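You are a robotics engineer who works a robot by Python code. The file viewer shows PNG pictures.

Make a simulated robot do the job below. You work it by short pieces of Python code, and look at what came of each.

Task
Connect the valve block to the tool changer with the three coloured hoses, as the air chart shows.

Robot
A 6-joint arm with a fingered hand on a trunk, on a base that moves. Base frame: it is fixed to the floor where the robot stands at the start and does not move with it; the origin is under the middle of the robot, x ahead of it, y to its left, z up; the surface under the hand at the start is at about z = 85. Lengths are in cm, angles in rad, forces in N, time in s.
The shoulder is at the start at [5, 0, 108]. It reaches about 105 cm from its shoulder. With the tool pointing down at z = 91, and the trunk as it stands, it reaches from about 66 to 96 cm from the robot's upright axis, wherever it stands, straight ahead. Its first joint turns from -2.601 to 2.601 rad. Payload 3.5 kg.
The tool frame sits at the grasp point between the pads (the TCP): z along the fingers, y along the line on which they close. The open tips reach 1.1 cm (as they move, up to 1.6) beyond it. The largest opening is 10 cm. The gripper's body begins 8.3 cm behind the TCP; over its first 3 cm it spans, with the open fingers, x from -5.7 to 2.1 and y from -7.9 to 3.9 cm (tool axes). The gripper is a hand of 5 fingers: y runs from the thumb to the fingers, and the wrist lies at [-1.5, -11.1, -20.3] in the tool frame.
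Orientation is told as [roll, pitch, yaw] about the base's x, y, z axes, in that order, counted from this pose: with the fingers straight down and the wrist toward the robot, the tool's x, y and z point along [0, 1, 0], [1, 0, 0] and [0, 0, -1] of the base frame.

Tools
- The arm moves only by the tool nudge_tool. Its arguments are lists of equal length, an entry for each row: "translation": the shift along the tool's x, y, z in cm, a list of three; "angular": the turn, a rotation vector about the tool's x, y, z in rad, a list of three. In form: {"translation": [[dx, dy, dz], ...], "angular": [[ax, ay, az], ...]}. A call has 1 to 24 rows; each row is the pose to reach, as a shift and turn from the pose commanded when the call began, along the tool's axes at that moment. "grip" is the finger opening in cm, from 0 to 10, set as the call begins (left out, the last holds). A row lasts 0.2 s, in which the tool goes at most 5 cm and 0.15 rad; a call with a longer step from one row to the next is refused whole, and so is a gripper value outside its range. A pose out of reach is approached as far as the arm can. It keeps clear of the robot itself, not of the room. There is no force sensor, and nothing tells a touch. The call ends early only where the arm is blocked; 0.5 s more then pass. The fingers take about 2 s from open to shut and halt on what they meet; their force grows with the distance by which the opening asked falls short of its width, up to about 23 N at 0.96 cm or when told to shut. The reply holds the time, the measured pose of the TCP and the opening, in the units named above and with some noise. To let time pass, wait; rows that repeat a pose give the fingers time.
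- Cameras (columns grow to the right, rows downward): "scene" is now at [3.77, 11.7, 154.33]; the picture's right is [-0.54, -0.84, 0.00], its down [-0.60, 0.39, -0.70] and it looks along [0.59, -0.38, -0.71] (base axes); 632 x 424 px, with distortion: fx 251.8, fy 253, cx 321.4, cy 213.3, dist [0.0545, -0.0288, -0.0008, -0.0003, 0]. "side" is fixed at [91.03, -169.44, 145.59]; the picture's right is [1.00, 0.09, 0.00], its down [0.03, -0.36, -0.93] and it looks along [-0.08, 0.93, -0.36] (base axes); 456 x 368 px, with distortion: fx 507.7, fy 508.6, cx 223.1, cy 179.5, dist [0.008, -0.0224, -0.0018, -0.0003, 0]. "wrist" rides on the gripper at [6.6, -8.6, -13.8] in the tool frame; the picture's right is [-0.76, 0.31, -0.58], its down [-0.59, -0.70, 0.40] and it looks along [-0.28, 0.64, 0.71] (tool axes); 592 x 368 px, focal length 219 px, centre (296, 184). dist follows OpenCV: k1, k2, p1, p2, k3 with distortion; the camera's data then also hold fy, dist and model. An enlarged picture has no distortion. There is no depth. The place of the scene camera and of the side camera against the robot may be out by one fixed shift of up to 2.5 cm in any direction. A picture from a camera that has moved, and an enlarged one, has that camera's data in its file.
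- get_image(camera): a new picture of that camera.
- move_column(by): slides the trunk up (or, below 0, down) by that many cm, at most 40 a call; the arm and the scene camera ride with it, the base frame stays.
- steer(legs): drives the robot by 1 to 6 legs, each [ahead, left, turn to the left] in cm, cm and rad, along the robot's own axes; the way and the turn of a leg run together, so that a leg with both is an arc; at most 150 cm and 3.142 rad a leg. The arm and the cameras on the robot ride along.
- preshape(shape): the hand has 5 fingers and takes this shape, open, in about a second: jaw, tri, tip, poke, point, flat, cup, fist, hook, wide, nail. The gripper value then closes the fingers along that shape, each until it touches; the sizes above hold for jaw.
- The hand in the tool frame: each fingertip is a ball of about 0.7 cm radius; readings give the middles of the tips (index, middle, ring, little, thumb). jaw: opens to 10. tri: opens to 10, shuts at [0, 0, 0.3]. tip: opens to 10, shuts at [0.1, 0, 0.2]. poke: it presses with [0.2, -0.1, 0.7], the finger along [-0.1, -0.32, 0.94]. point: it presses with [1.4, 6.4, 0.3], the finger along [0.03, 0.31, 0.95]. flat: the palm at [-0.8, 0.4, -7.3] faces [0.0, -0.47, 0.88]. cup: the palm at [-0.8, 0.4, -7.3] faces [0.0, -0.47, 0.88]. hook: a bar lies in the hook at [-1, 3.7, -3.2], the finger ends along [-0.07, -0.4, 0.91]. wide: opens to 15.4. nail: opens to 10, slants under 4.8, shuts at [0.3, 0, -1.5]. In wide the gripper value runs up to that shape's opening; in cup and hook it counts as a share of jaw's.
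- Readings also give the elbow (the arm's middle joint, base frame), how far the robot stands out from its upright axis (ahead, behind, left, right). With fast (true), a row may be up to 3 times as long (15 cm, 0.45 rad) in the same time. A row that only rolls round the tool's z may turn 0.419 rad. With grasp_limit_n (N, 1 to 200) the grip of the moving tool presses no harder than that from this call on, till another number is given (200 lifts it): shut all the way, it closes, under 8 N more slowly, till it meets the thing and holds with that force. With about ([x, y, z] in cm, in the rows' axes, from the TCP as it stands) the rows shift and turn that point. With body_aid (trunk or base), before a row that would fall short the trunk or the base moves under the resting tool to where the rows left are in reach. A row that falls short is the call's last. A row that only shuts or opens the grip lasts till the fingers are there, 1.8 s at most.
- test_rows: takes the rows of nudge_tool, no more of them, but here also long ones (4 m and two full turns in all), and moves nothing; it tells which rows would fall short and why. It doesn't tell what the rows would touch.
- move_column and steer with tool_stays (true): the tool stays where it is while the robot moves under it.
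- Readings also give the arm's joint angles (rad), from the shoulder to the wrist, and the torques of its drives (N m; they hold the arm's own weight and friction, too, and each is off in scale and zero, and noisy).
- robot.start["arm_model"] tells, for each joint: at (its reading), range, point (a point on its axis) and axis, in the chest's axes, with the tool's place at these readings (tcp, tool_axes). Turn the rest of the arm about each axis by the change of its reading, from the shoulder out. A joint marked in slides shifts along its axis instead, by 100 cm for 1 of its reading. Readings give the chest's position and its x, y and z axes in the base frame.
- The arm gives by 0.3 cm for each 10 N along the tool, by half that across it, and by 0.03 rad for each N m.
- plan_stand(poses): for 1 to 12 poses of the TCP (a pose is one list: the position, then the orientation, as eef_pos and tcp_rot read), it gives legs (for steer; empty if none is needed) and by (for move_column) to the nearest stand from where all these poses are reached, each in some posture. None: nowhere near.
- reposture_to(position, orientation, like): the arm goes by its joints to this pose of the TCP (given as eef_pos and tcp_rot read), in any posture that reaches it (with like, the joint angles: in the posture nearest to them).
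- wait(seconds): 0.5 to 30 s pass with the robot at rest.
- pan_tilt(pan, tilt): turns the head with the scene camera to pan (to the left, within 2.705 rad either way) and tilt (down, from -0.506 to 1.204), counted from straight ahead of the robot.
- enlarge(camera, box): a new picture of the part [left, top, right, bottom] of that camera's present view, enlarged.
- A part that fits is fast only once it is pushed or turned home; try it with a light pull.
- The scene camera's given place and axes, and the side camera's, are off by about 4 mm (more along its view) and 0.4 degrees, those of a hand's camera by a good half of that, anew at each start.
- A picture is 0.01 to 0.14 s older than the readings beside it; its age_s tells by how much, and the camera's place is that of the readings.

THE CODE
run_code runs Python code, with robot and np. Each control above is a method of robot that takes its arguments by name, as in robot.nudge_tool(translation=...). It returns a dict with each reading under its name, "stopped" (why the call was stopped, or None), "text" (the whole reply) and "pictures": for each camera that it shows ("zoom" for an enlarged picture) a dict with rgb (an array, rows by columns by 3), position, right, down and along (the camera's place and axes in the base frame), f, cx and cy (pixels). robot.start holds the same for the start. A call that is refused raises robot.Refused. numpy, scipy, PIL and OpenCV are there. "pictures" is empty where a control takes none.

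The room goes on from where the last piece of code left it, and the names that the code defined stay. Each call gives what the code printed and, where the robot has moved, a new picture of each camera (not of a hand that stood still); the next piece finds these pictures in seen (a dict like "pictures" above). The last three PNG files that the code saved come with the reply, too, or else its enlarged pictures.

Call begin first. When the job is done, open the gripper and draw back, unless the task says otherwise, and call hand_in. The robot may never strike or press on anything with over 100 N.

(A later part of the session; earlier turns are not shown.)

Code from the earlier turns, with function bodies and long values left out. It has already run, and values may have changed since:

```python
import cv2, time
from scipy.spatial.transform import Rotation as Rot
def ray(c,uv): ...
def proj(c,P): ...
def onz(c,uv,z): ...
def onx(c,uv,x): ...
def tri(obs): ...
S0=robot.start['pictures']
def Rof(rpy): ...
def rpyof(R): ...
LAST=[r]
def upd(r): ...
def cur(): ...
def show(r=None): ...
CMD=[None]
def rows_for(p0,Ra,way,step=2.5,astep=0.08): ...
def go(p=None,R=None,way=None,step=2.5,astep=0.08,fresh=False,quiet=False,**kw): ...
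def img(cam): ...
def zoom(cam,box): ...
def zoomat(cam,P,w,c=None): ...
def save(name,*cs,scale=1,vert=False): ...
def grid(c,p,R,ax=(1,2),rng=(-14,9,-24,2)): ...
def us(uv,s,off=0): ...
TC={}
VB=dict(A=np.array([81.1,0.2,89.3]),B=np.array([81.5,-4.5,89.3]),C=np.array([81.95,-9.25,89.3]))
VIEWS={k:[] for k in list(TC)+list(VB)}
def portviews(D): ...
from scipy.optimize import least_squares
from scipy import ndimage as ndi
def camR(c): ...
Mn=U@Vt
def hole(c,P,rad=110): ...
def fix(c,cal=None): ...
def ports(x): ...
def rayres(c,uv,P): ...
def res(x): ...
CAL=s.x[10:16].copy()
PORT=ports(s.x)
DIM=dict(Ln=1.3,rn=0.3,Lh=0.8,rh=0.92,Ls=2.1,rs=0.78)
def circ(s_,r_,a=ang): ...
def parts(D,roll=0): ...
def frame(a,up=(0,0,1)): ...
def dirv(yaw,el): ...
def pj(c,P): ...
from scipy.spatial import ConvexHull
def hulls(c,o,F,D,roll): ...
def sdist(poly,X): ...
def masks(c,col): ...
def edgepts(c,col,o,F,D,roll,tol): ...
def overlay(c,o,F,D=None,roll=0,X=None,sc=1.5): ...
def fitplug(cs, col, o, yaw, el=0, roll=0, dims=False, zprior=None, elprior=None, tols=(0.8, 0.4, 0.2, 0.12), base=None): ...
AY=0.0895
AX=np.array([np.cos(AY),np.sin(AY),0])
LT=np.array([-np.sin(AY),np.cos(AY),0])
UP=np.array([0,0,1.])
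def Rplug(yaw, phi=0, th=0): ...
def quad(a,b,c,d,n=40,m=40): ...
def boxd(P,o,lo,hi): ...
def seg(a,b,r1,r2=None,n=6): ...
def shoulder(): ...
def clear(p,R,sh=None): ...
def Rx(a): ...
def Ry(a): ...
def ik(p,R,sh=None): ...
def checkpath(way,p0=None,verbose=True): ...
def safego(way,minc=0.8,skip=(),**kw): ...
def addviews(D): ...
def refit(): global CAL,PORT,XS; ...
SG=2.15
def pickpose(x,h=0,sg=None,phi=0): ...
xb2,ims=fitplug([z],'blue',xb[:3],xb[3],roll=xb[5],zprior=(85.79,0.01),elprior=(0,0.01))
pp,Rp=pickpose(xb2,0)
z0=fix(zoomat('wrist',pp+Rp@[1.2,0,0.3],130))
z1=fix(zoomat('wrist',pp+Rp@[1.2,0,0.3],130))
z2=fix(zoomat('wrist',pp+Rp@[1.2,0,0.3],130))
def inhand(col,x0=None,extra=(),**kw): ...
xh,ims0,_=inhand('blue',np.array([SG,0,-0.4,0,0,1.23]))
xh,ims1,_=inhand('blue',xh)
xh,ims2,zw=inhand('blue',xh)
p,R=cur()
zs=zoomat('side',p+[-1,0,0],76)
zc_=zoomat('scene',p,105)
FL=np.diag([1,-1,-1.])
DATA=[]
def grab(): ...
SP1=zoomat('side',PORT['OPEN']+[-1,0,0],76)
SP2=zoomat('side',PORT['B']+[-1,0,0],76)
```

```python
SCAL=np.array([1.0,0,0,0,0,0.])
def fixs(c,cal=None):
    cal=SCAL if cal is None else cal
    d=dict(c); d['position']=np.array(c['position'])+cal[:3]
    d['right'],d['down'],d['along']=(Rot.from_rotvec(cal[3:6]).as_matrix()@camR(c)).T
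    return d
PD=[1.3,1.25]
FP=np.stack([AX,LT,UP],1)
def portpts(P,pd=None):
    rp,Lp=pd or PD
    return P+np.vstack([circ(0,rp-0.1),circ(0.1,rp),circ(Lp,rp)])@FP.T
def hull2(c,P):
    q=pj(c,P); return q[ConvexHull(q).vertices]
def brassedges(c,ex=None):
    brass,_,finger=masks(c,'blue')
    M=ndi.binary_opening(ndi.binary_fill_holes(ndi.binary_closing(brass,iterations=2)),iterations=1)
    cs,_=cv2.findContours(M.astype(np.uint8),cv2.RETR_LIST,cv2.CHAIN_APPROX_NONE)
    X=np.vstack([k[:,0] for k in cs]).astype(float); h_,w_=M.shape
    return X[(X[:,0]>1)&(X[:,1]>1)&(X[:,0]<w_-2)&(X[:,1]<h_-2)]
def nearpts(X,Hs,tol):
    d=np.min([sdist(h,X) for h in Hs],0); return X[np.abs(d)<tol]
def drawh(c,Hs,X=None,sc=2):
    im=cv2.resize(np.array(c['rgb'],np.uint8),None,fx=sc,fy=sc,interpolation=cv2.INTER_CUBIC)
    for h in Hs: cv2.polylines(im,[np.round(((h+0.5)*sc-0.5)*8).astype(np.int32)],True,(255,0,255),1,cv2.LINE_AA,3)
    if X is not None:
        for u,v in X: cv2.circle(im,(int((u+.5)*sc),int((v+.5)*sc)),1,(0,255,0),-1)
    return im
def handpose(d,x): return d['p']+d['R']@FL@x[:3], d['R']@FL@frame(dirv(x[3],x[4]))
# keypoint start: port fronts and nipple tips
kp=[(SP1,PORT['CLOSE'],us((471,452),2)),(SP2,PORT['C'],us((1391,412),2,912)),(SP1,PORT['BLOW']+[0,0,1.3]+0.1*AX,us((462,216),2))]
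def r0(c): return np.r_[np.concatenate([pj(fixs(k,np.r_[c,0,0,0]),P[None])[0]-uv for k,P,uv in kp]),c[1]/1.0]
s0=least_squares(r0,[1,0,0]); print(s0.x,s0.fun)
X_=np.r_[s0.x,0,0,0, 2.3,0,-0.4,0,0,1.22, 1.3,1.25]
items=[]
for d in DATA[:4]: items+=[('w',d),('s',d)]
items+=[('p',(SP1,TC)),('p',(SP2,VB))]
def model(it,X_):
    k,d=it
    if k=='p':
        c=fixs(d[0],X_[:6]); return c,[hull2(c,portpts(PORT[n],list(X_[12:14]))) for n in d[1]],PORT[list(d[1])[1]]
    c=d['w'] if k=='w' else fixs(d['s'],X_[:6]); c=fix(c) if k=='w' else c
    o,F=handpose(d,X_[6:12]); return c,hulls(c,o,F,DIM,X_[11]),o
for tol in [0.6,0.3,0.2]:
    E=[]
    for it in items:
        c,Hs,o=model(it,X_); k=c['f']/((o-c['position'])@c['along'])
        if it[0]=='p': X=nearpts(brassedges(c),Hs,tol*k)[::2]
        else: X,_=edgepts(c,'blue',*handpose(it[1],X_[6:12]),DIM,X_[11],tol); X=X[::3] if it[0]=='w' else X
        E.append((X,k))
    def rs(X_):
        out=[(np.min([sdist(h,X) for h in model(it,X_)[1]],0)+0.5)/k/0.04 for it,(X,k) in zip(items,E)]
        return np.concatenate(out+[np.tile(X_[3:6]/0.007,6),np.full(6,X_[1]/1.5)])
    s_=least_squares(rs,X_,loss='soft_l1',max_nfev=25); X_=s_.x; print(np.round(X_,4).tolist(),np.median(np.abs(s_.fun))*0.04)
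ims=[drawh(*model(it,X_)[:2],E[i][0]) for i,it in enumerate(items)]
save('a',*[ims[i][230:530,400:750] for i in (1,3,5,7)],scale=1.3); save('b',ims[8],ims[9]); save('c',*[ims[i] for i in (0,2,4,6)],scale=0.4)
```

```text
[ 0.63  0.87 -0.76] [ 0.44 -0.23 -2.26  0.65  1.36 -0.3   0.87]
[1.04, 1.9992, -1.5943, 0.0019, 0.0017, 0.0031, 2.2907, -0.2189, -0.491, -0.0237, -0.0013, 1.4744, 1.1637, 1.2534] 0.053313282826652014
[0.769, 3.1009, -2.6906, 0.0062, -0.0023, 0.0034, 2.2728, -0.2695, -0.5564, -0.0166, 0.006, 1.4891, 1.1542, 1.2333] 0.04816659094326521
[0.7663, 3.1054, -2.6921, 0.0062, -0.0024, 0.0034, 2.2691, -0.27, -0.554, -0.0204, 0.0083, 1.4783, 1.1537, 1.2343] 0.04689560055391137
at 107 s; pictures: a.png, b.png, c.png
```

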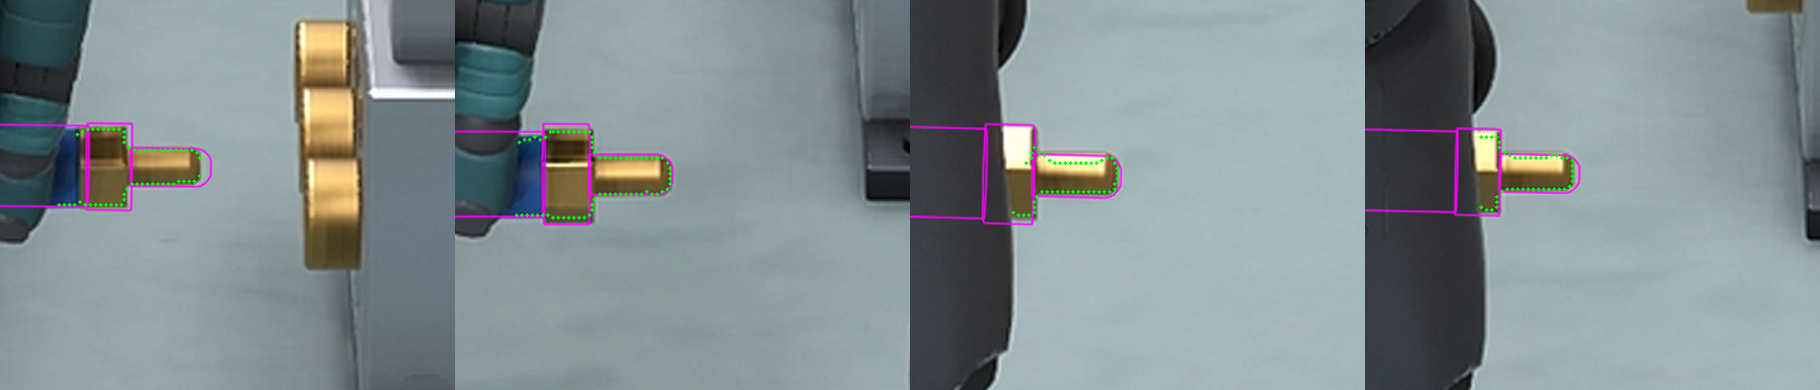

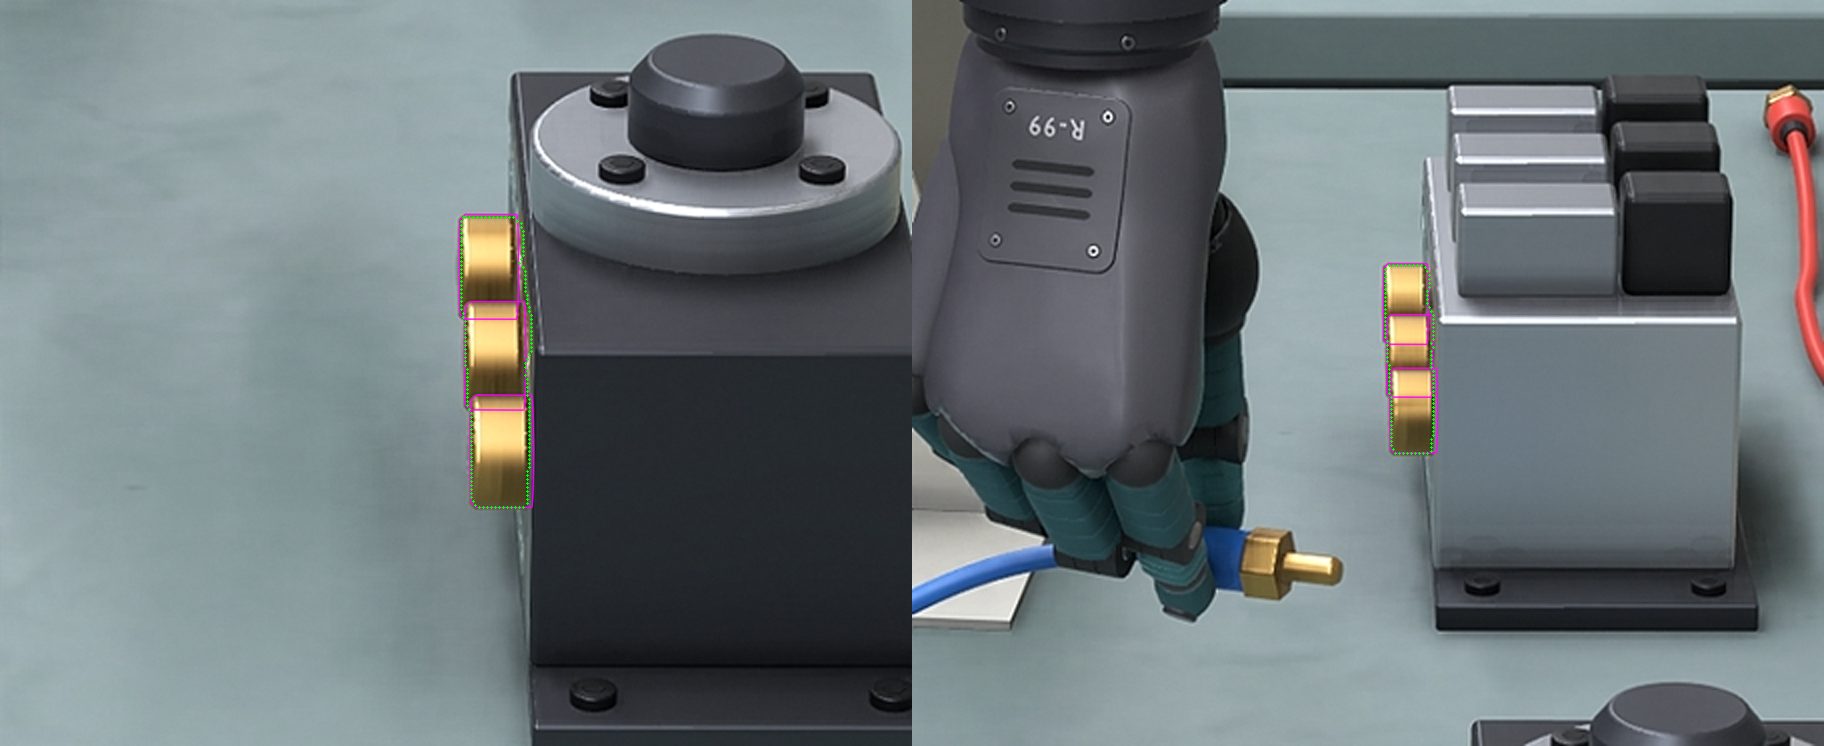

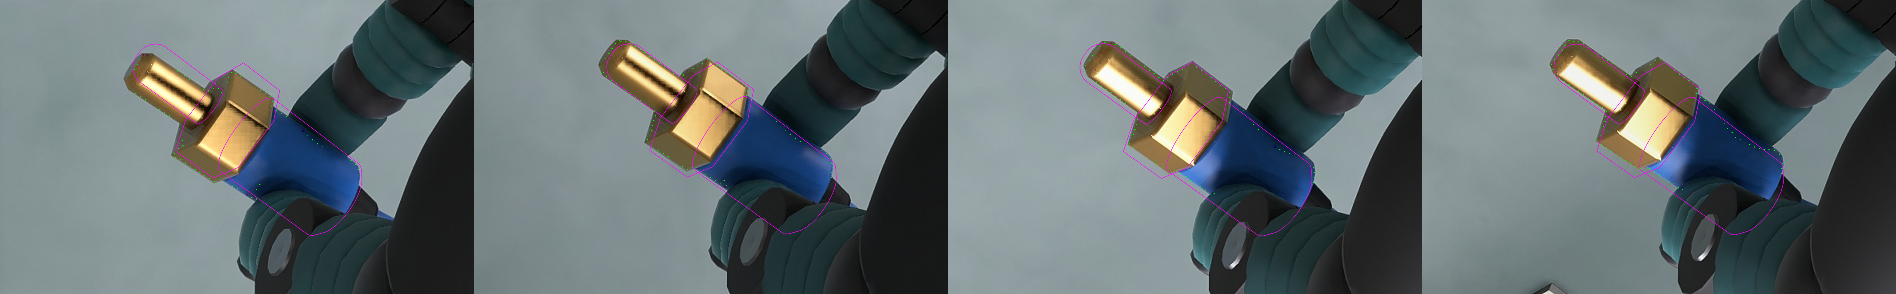

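```python
st=robot.start; R_=Rof(st['tcp_rot']); w=S0['wrist']
print(R_.T@(w['position']-np.array(st['eef_pos'])), Rot.from_matrix((R_.T@camR(w))@Mn.T).as_rotvec()*1000)
for i in range(4):
    r=robot.get_image(camera='wrist'); w=r['pictures']['wrist']; print(list(r.keys())[:6],w['position'],np.round(w['along'],4).tolist())
for i in range(5):
    r=upd(robot.wait(seconds=0.5)); w=img('wrist'); R_=Rof(r['tcp_rot'])
    print(r['eef_pos'],r['tcp_rot'],R_.T@(w['position']-np.array(r['eef_pos'])), Rot.from_matrix((R_.T@camR(w))@Mn.T).as_rotvec()*1000)
print(CMD[0][0],rpyof(CMD[0][1]).round(4).tolist())
for d in DATA: print(d['w']['cx'],d['w']['cy'],d['R'].T@(d['w']['position']-d['p']),Rot.from_matrix((d['R'].T@camR(d['w']))@Mn.T).as_rotvec()*1000,d['p']-d['cmd'][0])
```

```text
[  6.71  -8.57 -14.03] [-0.83 -1.01 -3.68]
['stopped', 'text', 'taken', 'pictures'] [ 84.36 -32.32 109.47] [-0.3052, -0.0496, -0.951]
['stopped', 'text', 'taken', 'pictures'] [ 84.36 -32.32 109.47] [-0.3052, -0.0496, -0.951]
['stopped', 'text', 'taken', 'pictures'] [ 84.36 -32.32 109.47] [-0.3052, -0.0496, -0.951]
['stopped', 'text', 'taken', 'pictures'] [ 84.36 -32.32 109.47] [-0.3052, -0.0496, -0.951]
[77.95, -30.04, 93.19] [-0.003, 0.605, -1.822] [  6.75  -8.74 -13.76] [-2.24  1.8  -2.24]
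[77.95, -30.04, 93.19] [0.0, 0.604, -1.82] [  6.79  -8.72 -13.76] [-1.04 -0.06 -0.64]
[77.95, -30.04, 93.19] [0.0, 0.604, -1.82] [  6.79  -8.72 -13.76] [-0.97 -0.06 -0.64]
[77.95, -30.04, 93.19] [0.0, 0.604, -1.82] [  6.79  -8.72 -13.76] [-0.98 -0.05 -0.63]
[77.95, -30.04, 93.19] [0.0, 0.604, -1.82] [  6.79  -8.72 -13.76] [-1.02 -0.11 -0.58]
[ 78. -30.  93.] [0.0, 0.6, -1.8208]
424.6 -10.3 [  6.63  -8.64 -13.78] [-2.38 -0.85 -4.51] [ 0.12 -0.02  0.21]
424.6 -22.3 [  6.71  -8.52 -13.85] [-2.42  2.21 -1.17] [0.05 0.24 0.12]
436.5 -16.3 [  6.55  -8.45 -13.76] [-3.41 -0.56 -0.53] [0.17 0.04 0.29]
429.5 -23.7 [  6.63  -8.36 -13.82] [ 0.28  1.15 -2.93] [-0.07 -0.09  0.35]
412.6 -10.3 [  6.75  -8.75 -13.76] [-3.23  2.26 -2.14] [-0.06 -0.03  0.19]
at 110 s; pictures: scene, wrist, side
```

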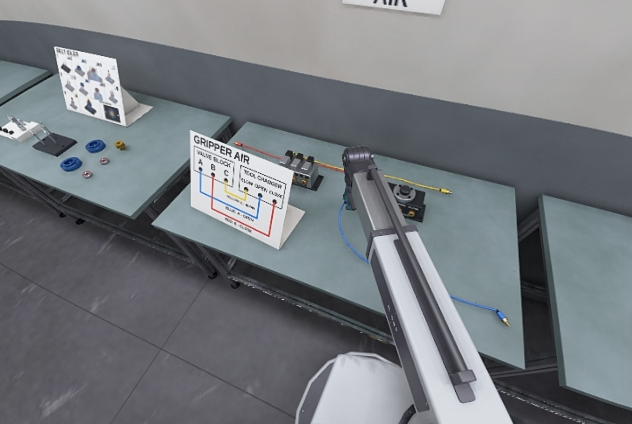

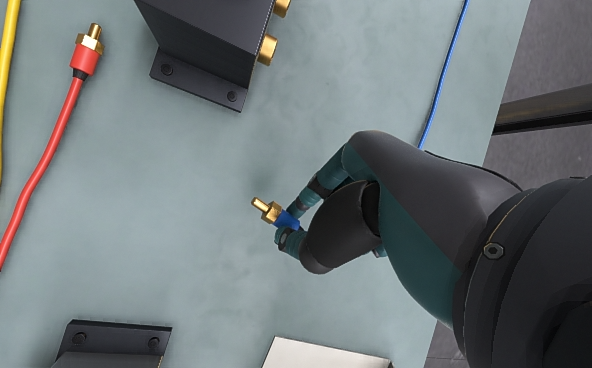

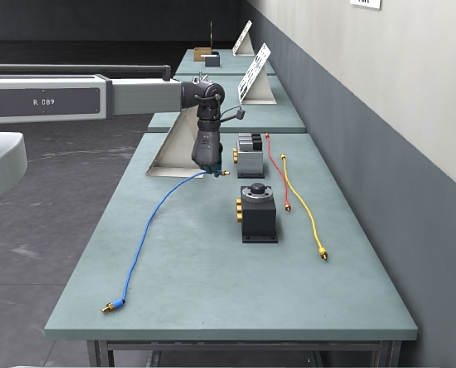

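```python
TN=np.array([6.65,-8.58,-13.83]); MN=Rot.from_rotvec([-0.0017,0.0005,-0.0018]).as_matrix()@Mn
def toolof(c,p,R):
    Rc=camR(c)@MN.T; U,_,Vt=np.linalg.svd(Rc+R); Rm=U@Vt
    return 0.5*(p+np.array(c['position'])-Rm@TN),Rm
def wcam(c,p,R):
    d=dict(c); d['position']=p+R@(TN+CAL[:3]); d['right'],d['down'],d['along']=(R@Rot.from_rotvec(CAL[3:6]).as_matrix()@MN).T; return d
WBOX=[225,186,324,248]
def grab(sideat=None):
    p,R=cur(); zw=zoom('wrist',WBOX); p,R=toolof(zw,p,R)
    zs=zoomat('side',(p+R@[1.5,0,0.3] if sideat is None else sideat)+[-0.9,0,0.5],76)
    return dict(p=p,R=R,w=zw,s=zs,cmd=CMD[0])
for d in DATA: d['p'],d['R']=toolof(d['w'],d['p'],d['R'])
# port size from wrist views
for n,i in [('OPEN',0),('OPEN',2),('BLOW',0)]:
    c=fix(VIEWS[n][i]); h=hole(c,PORT[n]); P=PORT[n]-rayres(c,h,PORT[n]); k=c['f']/((P-c['position'])@c['along'])
    X=nearpts(brassedges(c),[hull2(c,portpts(P,[1.2,1.2]))],0.2*k)
    s_=least_squares(lambda v:(sdist(hull2(c,portpts(P,list(v))),X)+.5)/k/0.02,[1.2,1.2],loss='cauchy'); print(n,s_.x.round(3).tolist())
```

```text
OPEN [1.172, 1.26]
OPEN [1.158, 1.254]
BLOW [1.171, 1.256]
at 110 s; pictures: none, as the robot has not moved
```

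```python
items=[]
for i,d in enumerate(DATA): items+=[('w',d,i),('s',d,i)]
items+=[('p',(SP1,TC),0),('p',(SP2,VB),0)]
X_=np.r_[0.8,1,-0.9,0,0,0, 2.27,-0.2,-0.5,-0.02,0,1.25, 1.18,1.2, 1.0, np.zeros(15)]
X_[:6]=[0.7663, 3.1054, -2.6921, 0.0062, -0.0024, 0.0034]
def model(it,X_):
    k,d,i=it
    if k=='p':
        c=fixs(d[0],X_[:6]); return c,[hull2(c,portpts(PORT[n],list(X_[12:14]))) for n in d[1]],PORT[list(d[1])[1]],None
    o,F=handpose(d,X_[6:12])
    if k=='w': c=wcam(d['w'],d['p'],d['R'])
    else: c=fixs(d['s'],X_[:6]); o=o+X_[15+3*i:18+3*i]
    return c,hulls(c,o,F,DIM,X_[11]),o,F
for tol in [0.3,0.2,0.15]:
    E=[]
    for it in items:
        c,Hs,o,F=model(it,X_); k=c['f']/((o-c['position'])@c['along'])
        if it[0]=='p': X=nearpts(brassedges(c),Hs,tol*k)[::3]
        else: X,_=edgepts(c,'blue',o,F,DIM,X_[11],tol); X=X[::4] if it[0]=='w' else X
        E.append((X,k))
    def rs(X_):
        out=[(np.min([sdist(h,X) for h in model(it,X_)[1]],0)+(X_[14] if it[0]=='s' else 0.5))/k/0.04 for it,(X,k) in zip(items,E)]
        return np.concatenate(out+[np.tile(X_[3:6]/0.007,8),np.tile(X_[:3]/1.3,8),np.tile(X_[15:]/0.06,8)])
    s_=least_squares(rs,X_,loss='soft_l1',max_nfev=15); X_=s_.x; print(np.round(X_,3).tolist(),np.median(np.abs(s_.fun))*0.04)
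ims=[drawh(*model(it,X_)[:2],E[i][0]) for i,it in enumerate(items)]
save('a',*[ims[i][250:500,420:700] for i in (1,3,5,7,9)],scale=1.3); save('c',*[ims[i][:600,200:1000] for i in (0,2,4,6,8)],scale=0.48)
```

```text
[0.835, 2.141, -1.766, 0.003, -0.002, 0.003, 2.289, -0.169, -0.549, 0.006, 0.018, 1.26, 1.168, 1.242, 1.599, -0.076, 0.004, 0.02, -0.005, -0.002, -0.004, -0.003, 0.005, 0.013, -0.038, 0.008, 0.034, -0.002, 0.014, 0.049] 0.026114228547314836
[0.878, 2.174, -1.786, 0.003, -0.001, 0.003, 2.29, -0.165, -0.545, 0.006, 0.019, 1.24, 1.167, 1.243, 1.516, -0.074, 0.002, 0.016, -0.013, -0.003, -0.005, 0.003, 0.005, 0.012, -0.04, 0.008, 0.034, -0.004, 0.014, 0.051] 0.025752032207325026
[0.917, 2.421, -2.003, 0.004, -0.0, 0.003, 2.292, -0.168, -0.548, 0.008, 0.019, 1.209, 1.164, 1.244, 1.259, -0.084, -0.001, 0.011, -0.003, -0.006, -0.016, 0.003, 0.005, 0.011, -0.043, 0.009, 0.039, -0.012, 0.016, 0.065] 0.024130545982340414
at 110 s; pictures: a.png, c.png
```

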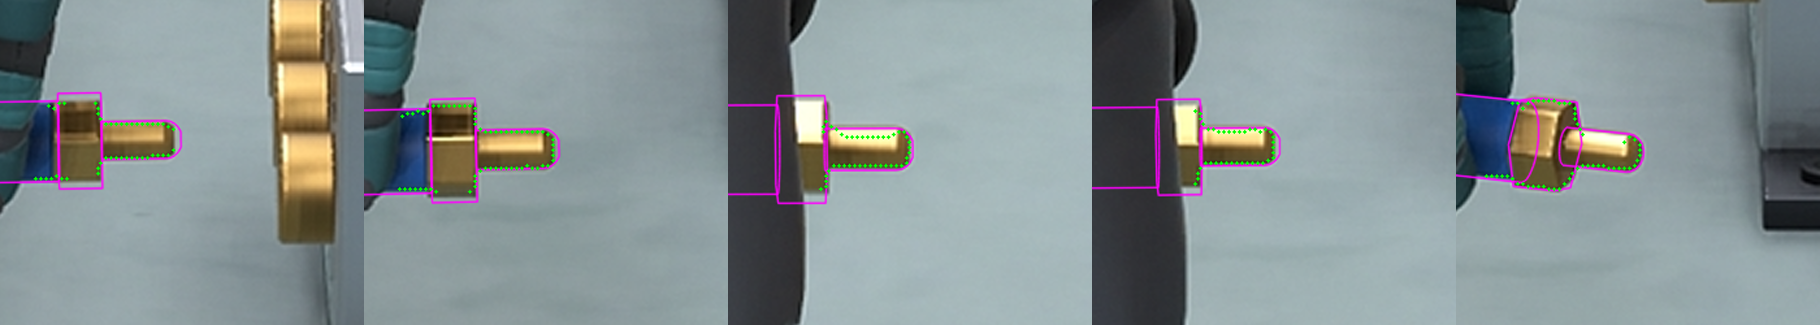

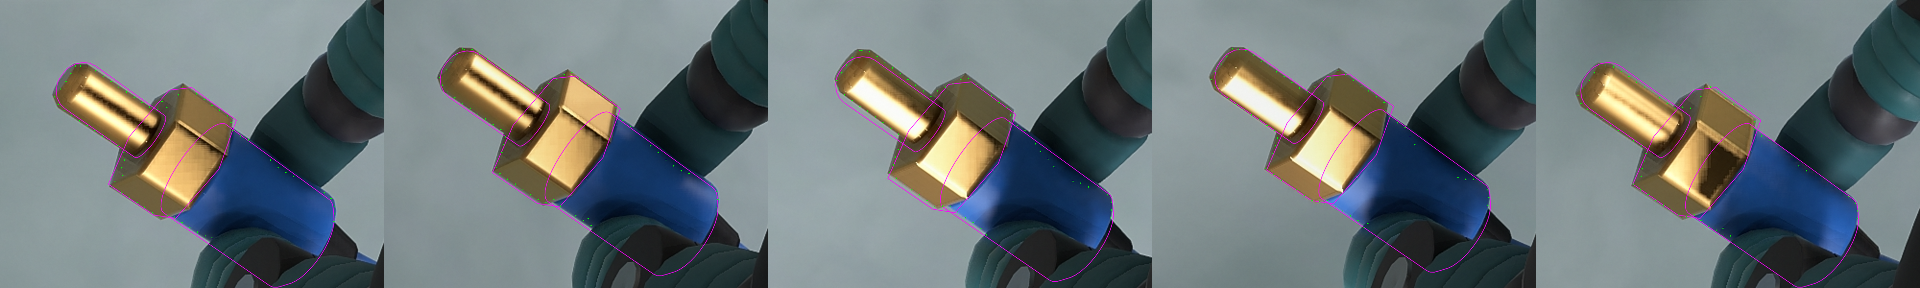

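```python
SCAL=X_[:6].copy(); PD=[1.165,1.25]; XH=X_[6:12].copy()
def toolfor(P,gap,xh,phi,dy=0,dz=0,dyaw=0,dpit=0):
    # tool pose that puts the nipple tip 'gap' before the port face, plug on the port axis
    Fw=Rot.from_euler('z',AY+dyaw).as_matrix()@Ry(-dpit)@Rx(phi)
    Fh=FL@frame(dirv(xh[3],xh[4]))
    R=Fw@Fh.T
    tip=P-gap*AX+dy*LT+dz*UP
    return tip-Fw[:,0]*DIM['Ln']-R@FL@xh[:3],R
PH=np.radians(76)
for gap,dz in [(0.6,2),(0.6,0),(-1.5,0)]: print(clear(*toolfor(PORT['A'],gap,XH,PH,dz=dz)))
safego([toolfor(PORT['C'],0.8,XH,PH,dy=-14,dz=3),toolfor(PORT['C'],0.7,XH,PH,dy=-3,dz=2),toolfor(PORT['B'],0.6,XH,PH,dz=2)],step=1.5)
d=grab()
zc_=zoomat('scene',[70,-14,107],130)
save('a',d['s'],d['w'],zc_)
```

```text
{'h-chart': 2.8, 'table': 3.79, 'vb': 3.14, 'tc': 22.34, 'ports': 2.06, 'beam': 3.41, 'wall': 29.61, 'L': 75.56, 'q6': 1.02}
{'h-chart': 2.22, 'table': 1.79, 'vb': 3.14, 'tc': 21.62, 'ports': 1.94, 'beam': 3.41, 'wall': 29.61, 'L': 75.96, 'q6': 1.0}
{'h-chart': 3.93, 'table': 1.79, 'vb': 1.04, 'tc': 21.17, 'ports': -0.16, 'beam': 4.61, 'wall': 27.51, 'L': 77.56, 'q6': 1.02}
{'h-chart': 3.52, 'table': 3.79, 'vb': 3.22, 'tc': 7.48, 'ports': 2.45, 'beam': 6.98, 'wall': 29.61} 
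 L,el,q5,q6,q7 min [62.51 -0.21  0.01 -1.48  1.73] max [72.71 -0.09  0.69 -1.05  2.41]
t 115.7 pos [76.61, -5.36, 92.29] rot [-0.048, 1.328, -1.516] gap 0.79 q [-0.709, 1.379, 0.0, 0.248, 0.648, -1.051, 1.951] stop None
at 116 s; pictures: scene, wrist, side, a.png
```

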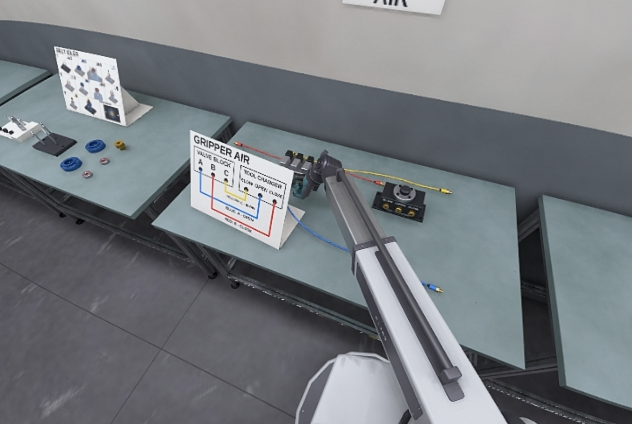

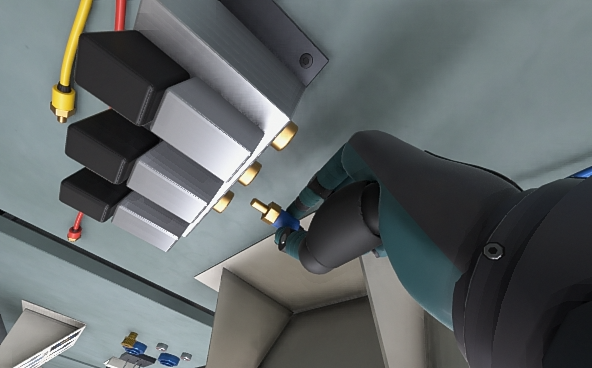

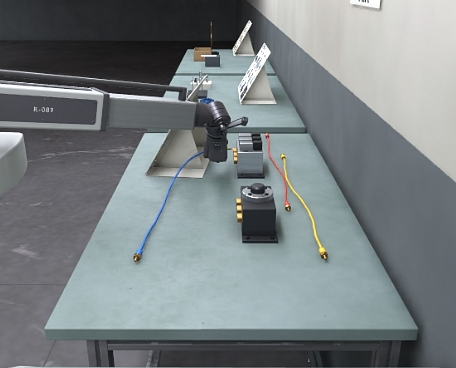

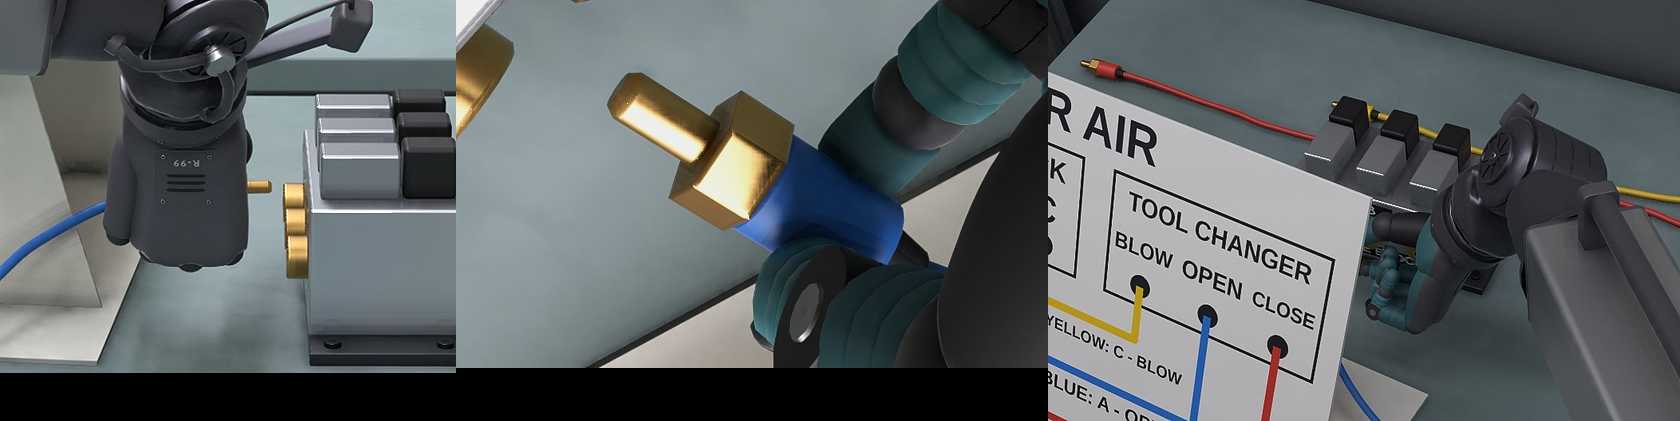

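```python
def brassmask(c):
    im=cv2.GaussianBlur(np.array(c['rgb'],np.uint8),(0,0),0.8); f=im.astype(float); hsv=cv2.cvtColor(im,cv2.COLOR_RGB2HSV).astype(int)
    return (hsv[...,0]>=8)&(hsv[...,0]<=35)&(f[...,0]-f[...,2]>12)&(hsv[...,1]>35)
def contour(M):
    M=ndi.binary_opening(ndi.binary_fill_holes(ndi.binary_closing(M,iterations=2)),iterations=1)
    cs,_=cv2.findContours(M.astype(np.uint8),cv2.RETR_LIST,cv2.CHAIN_APPROX_NONE)
    if not cs: return np.zeros((0,2))
    X=np.vstack([k[:,0] for k in cs]).astype(float); h_,w_=M.shape
    return X[(X[:,0]>3)&(X[:,1]>3)&(X[:,0]<w_-4)&(X[:,1]<h_-4)]
PBOX=[203,168,302,230]
def measure(n,col,xh,sd=(0.1,0.06,0.06,0.03,0.03),usep=True):
    P=PORT[n]; d=grab(P-AX*1.0); d['w2']=zoom('wrist',PBOX)
    cs=fixs(d['s']); x=np.r_[0,0,0,xh]
    def mod(x):
        dd=dict(p=d['p']+x[:3],R=d['R']); o,F=handpose(dd,x[3:])
        cw=wcam(d['w'],dd['p'],dd['R']); c2=wcam(d['w2'],dd['p'],dd['R'])
        return o,F,cw,c2,hulls(cw,o,F,DIM,x[8]),hulls(cs,o,F,DIM,x[8]),[hull2(c2,portpts(P,[1.165,1.25]))]
    for tol in [0.35,0.2,0.1]:
        o,F,cw,c2,Hw,Hs,Hp=mod(x)
        Xw,kw=edgepts(cw,col,o,F,DIM,x[8],tol); Xw=Xw[::2]
        Xw=Xw[sdist(hull2(cw,portpts(P)),Xw)>0.12*kw]
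        ks=cs['f']/((o-cs['position'])@cs['along'])
        Xs=contour(brassmask(cs)); Xs=nearpts(Xs,Hs[:1],max(tol,0.15)*ks)
        Xs=Xs[sdist(Hs[1],Xs)>0.15*ks]
        for m in PORT.values():
            if len(Xs): Xs=Xs[sdist(hull2(cs,portpts(m)),Xs)>0.1*ks]
        Xp=nearpts(contour(brassmask(c2)),Hp,tol*kw)
        if len(Xp):
            Xp=Xp[sdist(hull2(c2,portpts(P,[1.165,0.45])),Xp)<tol*kw]
            Xp=Xp[sdist(hulls(c2,o,F,DIM,x[8])[0],Xp)>0.12*kw][::3]
        if not usep: Xp=Xp[:0]
        def rs(x):
            o,F,cw,c2,Hw,Hs,Hp=mod(x); out=[]
            if len(Xw): out.append((np.min([sdist(h,Xw) for h in Hw],0)+.5)/kw/0.03)
            if len(Xs): out.append((sdist(Hs[0],Xs)+1.0)/ks/0.03)
            if len(Xp): out.append((sdist(Hp[0],Xp)+.5)/kw/0.03)
            out+=[np.tile(x[:3]/0.1,3),np.tile((x[3:8]-xh[:5])/np.array(sd),3)]
            return np.concatenate(out)
        s_=least_squares(rs,x,loss='soft_l1',max_nfev=20); x=s_.x
    o,F,cw,c2,Hw,Hs,Hp=mod(x); tip=o+F[:,0]*DIM['Ln']; e=(tip-P)@FP; a=F[:,0]@FP
    print(n,'tip(ax,left,up)',e.round(2),'axis left,up',a[1:].round(3).tolist(),'| dtool',(x[:3]@FP).round(2),'inhand',x[3:].round(3).tolist(),len(Xw),len(Xs),len(Xp))
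    i1=drawh(c2,hulls(c2,o,F,DIM,x[8])+Hp,Xp,1.5)
    u,v=proj(cs,P).astype(int); i2=drawh(cs,Hs[:2]+[hull2(cs,portpts(P))],Xs,4); i2=i2[max(0,4*v-276):4*v+276,max(0,4*u-400):4*u+200]
    return dict(e=e,a=a,xh=x[3:],im=np.hstack([i1[:i2.shape[0]],i2[:i1.shape[0]]]),d=d)
safego([toolfor(PORT['A'],0.6,XH,PH,dz=1.5),toolfor(PORT['A'],0.5,XH,PH,dz=-0.15)],step=1.0)
m=measure('A','blue',XH); save('a',m['im'])
```

```text
{'h-chart': 2.28, 'table': 1.64, 'vb': 3.04, 'tc': 19.17, 'ports': 1.84, 'beam': 3.41, 'wall': 29.51} 
 L,el,q5,q6,q7 min [73.4  -0.22  0.63 -1.04  1.96] max [76.04 -0.2   0.64 -1.    2.  ]
t 118.2 pos [76.46, -0.51, 90.12] rot [-0.051, 1.327, -1.515] gap 0.76 q [-0.759, 1.36, 0.0, 0.281, 0.641, -1.007, 1.983] stop None
A tip(ax,left,up) [-0.62  0.25  0.72] axis left,up [0.095, 0.116] | dtool [-0.17 -0.15  0.03] inhand [2.186, 0.124, -0.669, 0.144, -0.047, 2.019] 117 48 72
at 118 s; pictures: scene, wrist, side, a.png
```

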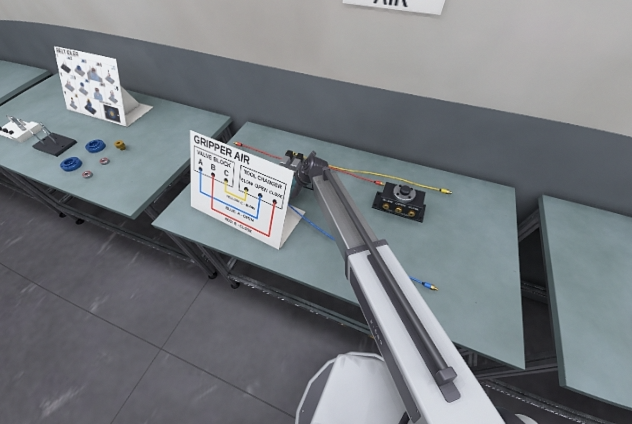

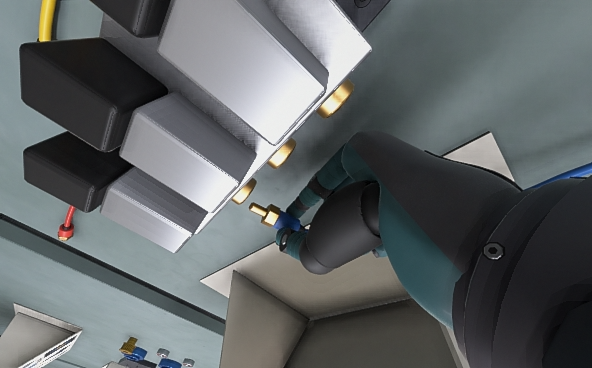

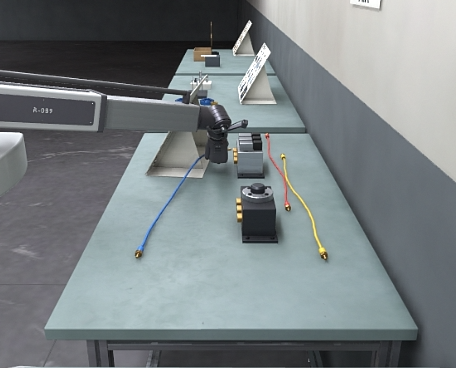

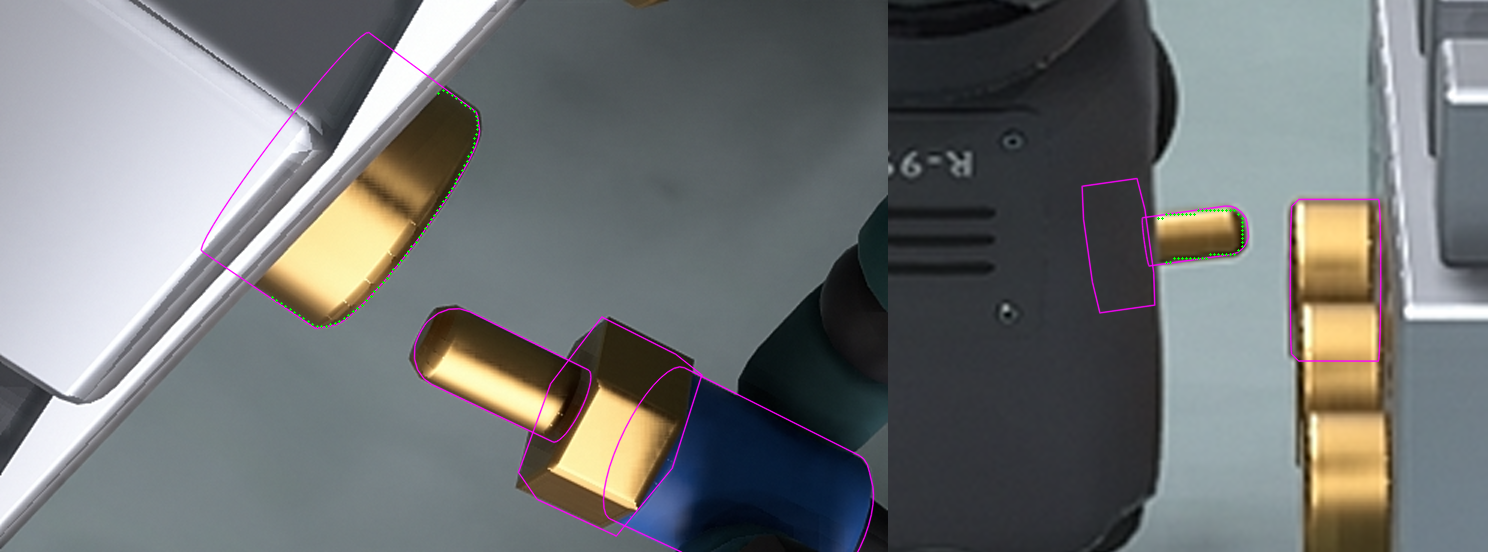

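```python
print(CMD[0][0],m['d']['p'],LAST[0]['fingertips'])
r=upd(robot.wait(seconds=2)); print(r['fingertips'],r['joint torques'])
z1=zoom('side',[140,110,260,200]); z2=zoomat('scene',[72,-10,90],80); z3=zoom('wrist',[230,150,430,300])
save('a',z1,z2,scale=1.7)
m=measure('A','blue',m['xh']); save('b',m['im'])
```

```text
[76.32 -0.7  89.66] [76.48 -0.6  90.07] [[0.12, 0.97, 0.34], [-0.82, -1.52, -4.84], [-2.34, -1.89, -5.51], [-3.23, -1.65, -6.21], [-0.02, -1.25, 0.34]]
[[0.12, 0.97, 0.34], [-0.82, -1.52, -4.84], [-2.34, -1.89, -5.51], [-3.23, -1.65, -6.21], [0.13, -1.17, 0.29]] [2.2, 22.71, -0.28, -5.94, 0.31, 0.44, -0.09]
A tip(ax,left,up) [-0.48  0.2   0.2 ] axis left,up [0.112, -0.072] | dtool [-0.17 -0.19  0.06] inhand [2.309, -0.159, -0.684, -0.034, -0.111, 1.95] 124 47 72
at 120 s; pictures: scene, wrist, side, a.png, b.png
```

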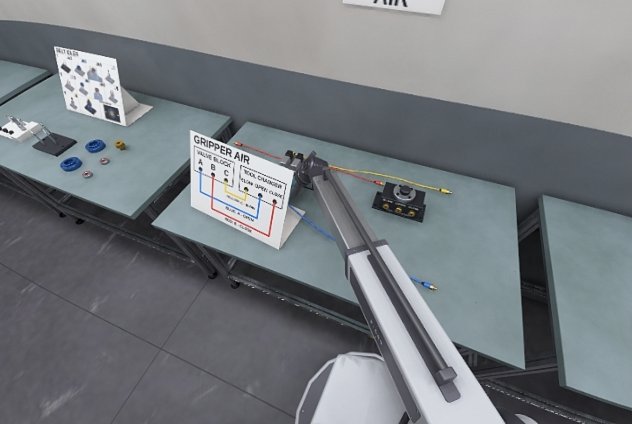

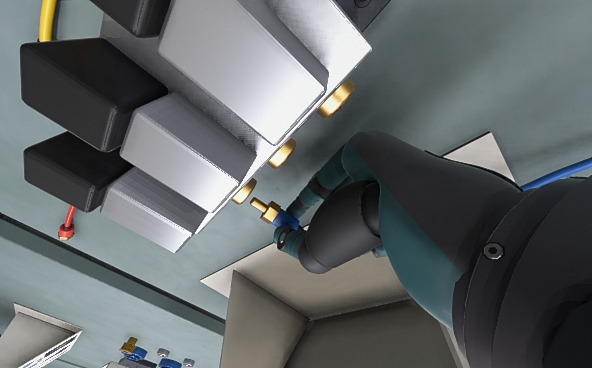

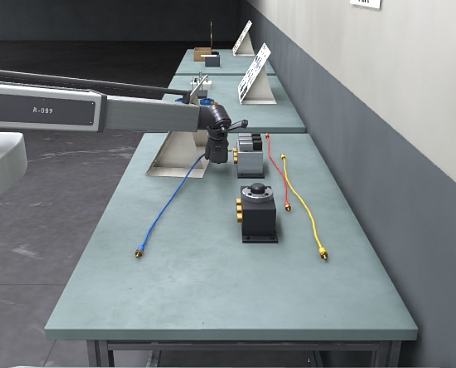

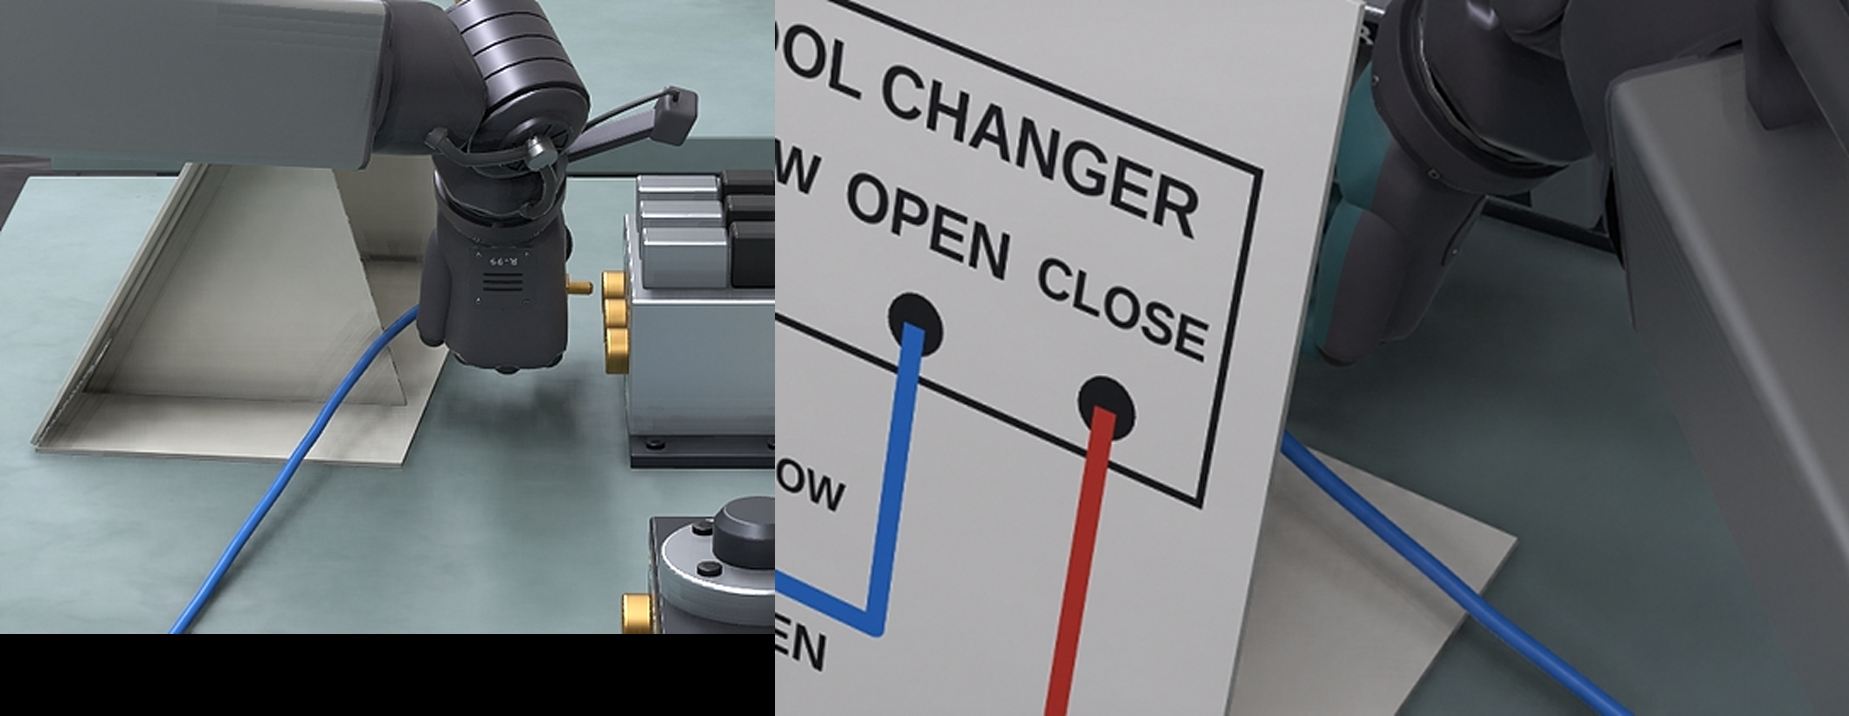

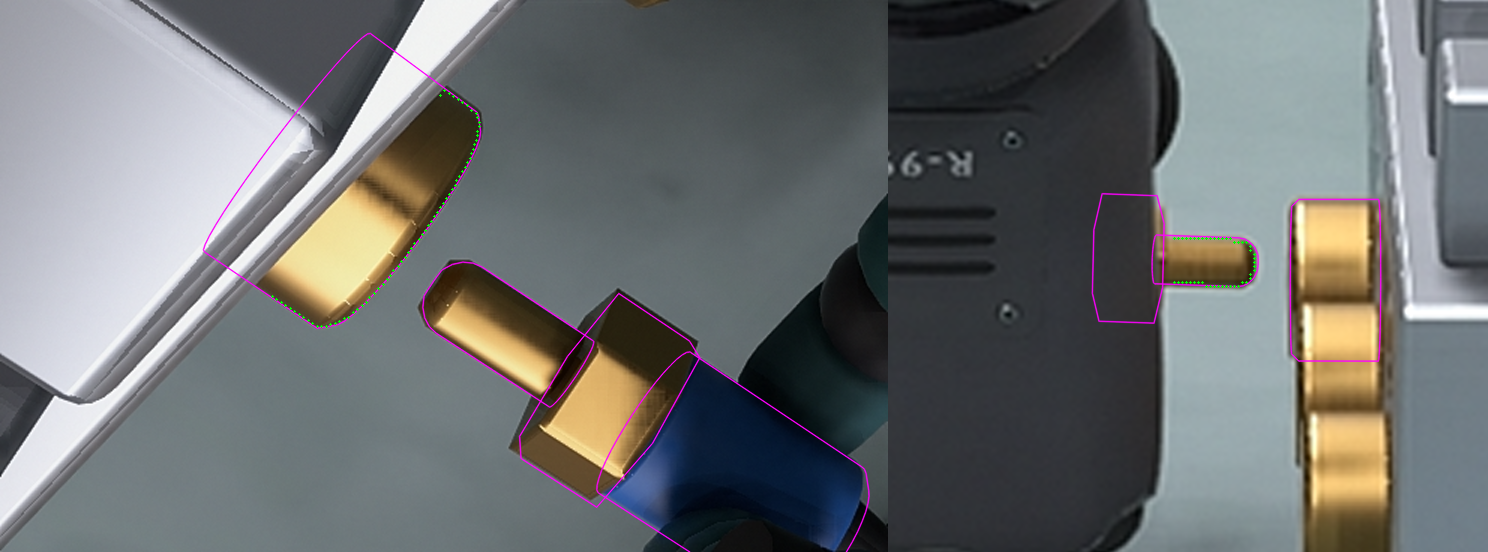

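```python
def tippix(z):
    M=ndi.binary_opening(brassmask(z),iterations=2); lab,n=ndi.label(ndi.binary_closing(M,iterations=3))
    i=lab[150,250] or np.argmax(np.bincount(lab.ravel())[1:])+1
    yy,xx=np.nonzero(lab==i); s_=-0.82*xx-0.57*yy; k=s_>s_.max()-25
    return round(xx[k].mean(),1),round(yy[k].mean(),1)
fr=[]
for i in range(8):
    r=upd(robot.wait(seconds=0.5)); z=zoom('wrist',WBOX); fr.append(z['rgb'][30:330,120:480])
    print(r['t'],tippix(z),r['finger_gap'],r['fingertips'][0],r['fingertips'][4])
save('a',np.hstack(fr[:4]),np.hstack(fr[4:]),vert=True)
```

```text
120.9 (np.float64(169.2), np.float64(89.5)) 0.75 [0.12, 0.97, 0.34] [0.13, -1.17, 0.29]
121.4 (np.float64(169.2), np.float64(89.5)) 0.75 [0.12, 0.97, 0.34] [0.13, -1.17, 0.29]
121.9 (np.float64(166.4), np.float64(97.8)) 0.75 [0.12, 0.97, 0.34] [0.12, -1.2, 0.3]
122.4 (np.float64(166.5), np.float64(97.7)) 0.75 [0.12, 0.97, 0.34] [0.12, -1.2, 0.3]
122.9 (np.float64(166.4), np.float64(97.8)) 0.75 [0.12, 0.97, 0.34] [0.12, -1.2, 0.3]
123.4 (np.float64(166.5), np.float64(97.5)) 0.75 [0.12, 0.97, 0.34] [0.12, -1.2, 0.3]
123.9 (np.float64(166.4), np.float64(97.7)) 0.75 [0.12, 0.97, 0.34] [0.12, -1.2, 0.3]
124.4 (np.float64(166.5), np.float64(97.7)) 0.75 [0.12, 0.97, 0.34] [0.12, -1.2, 0.3]
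at 124 s; pictures: scene, wrist, side, a.png
```

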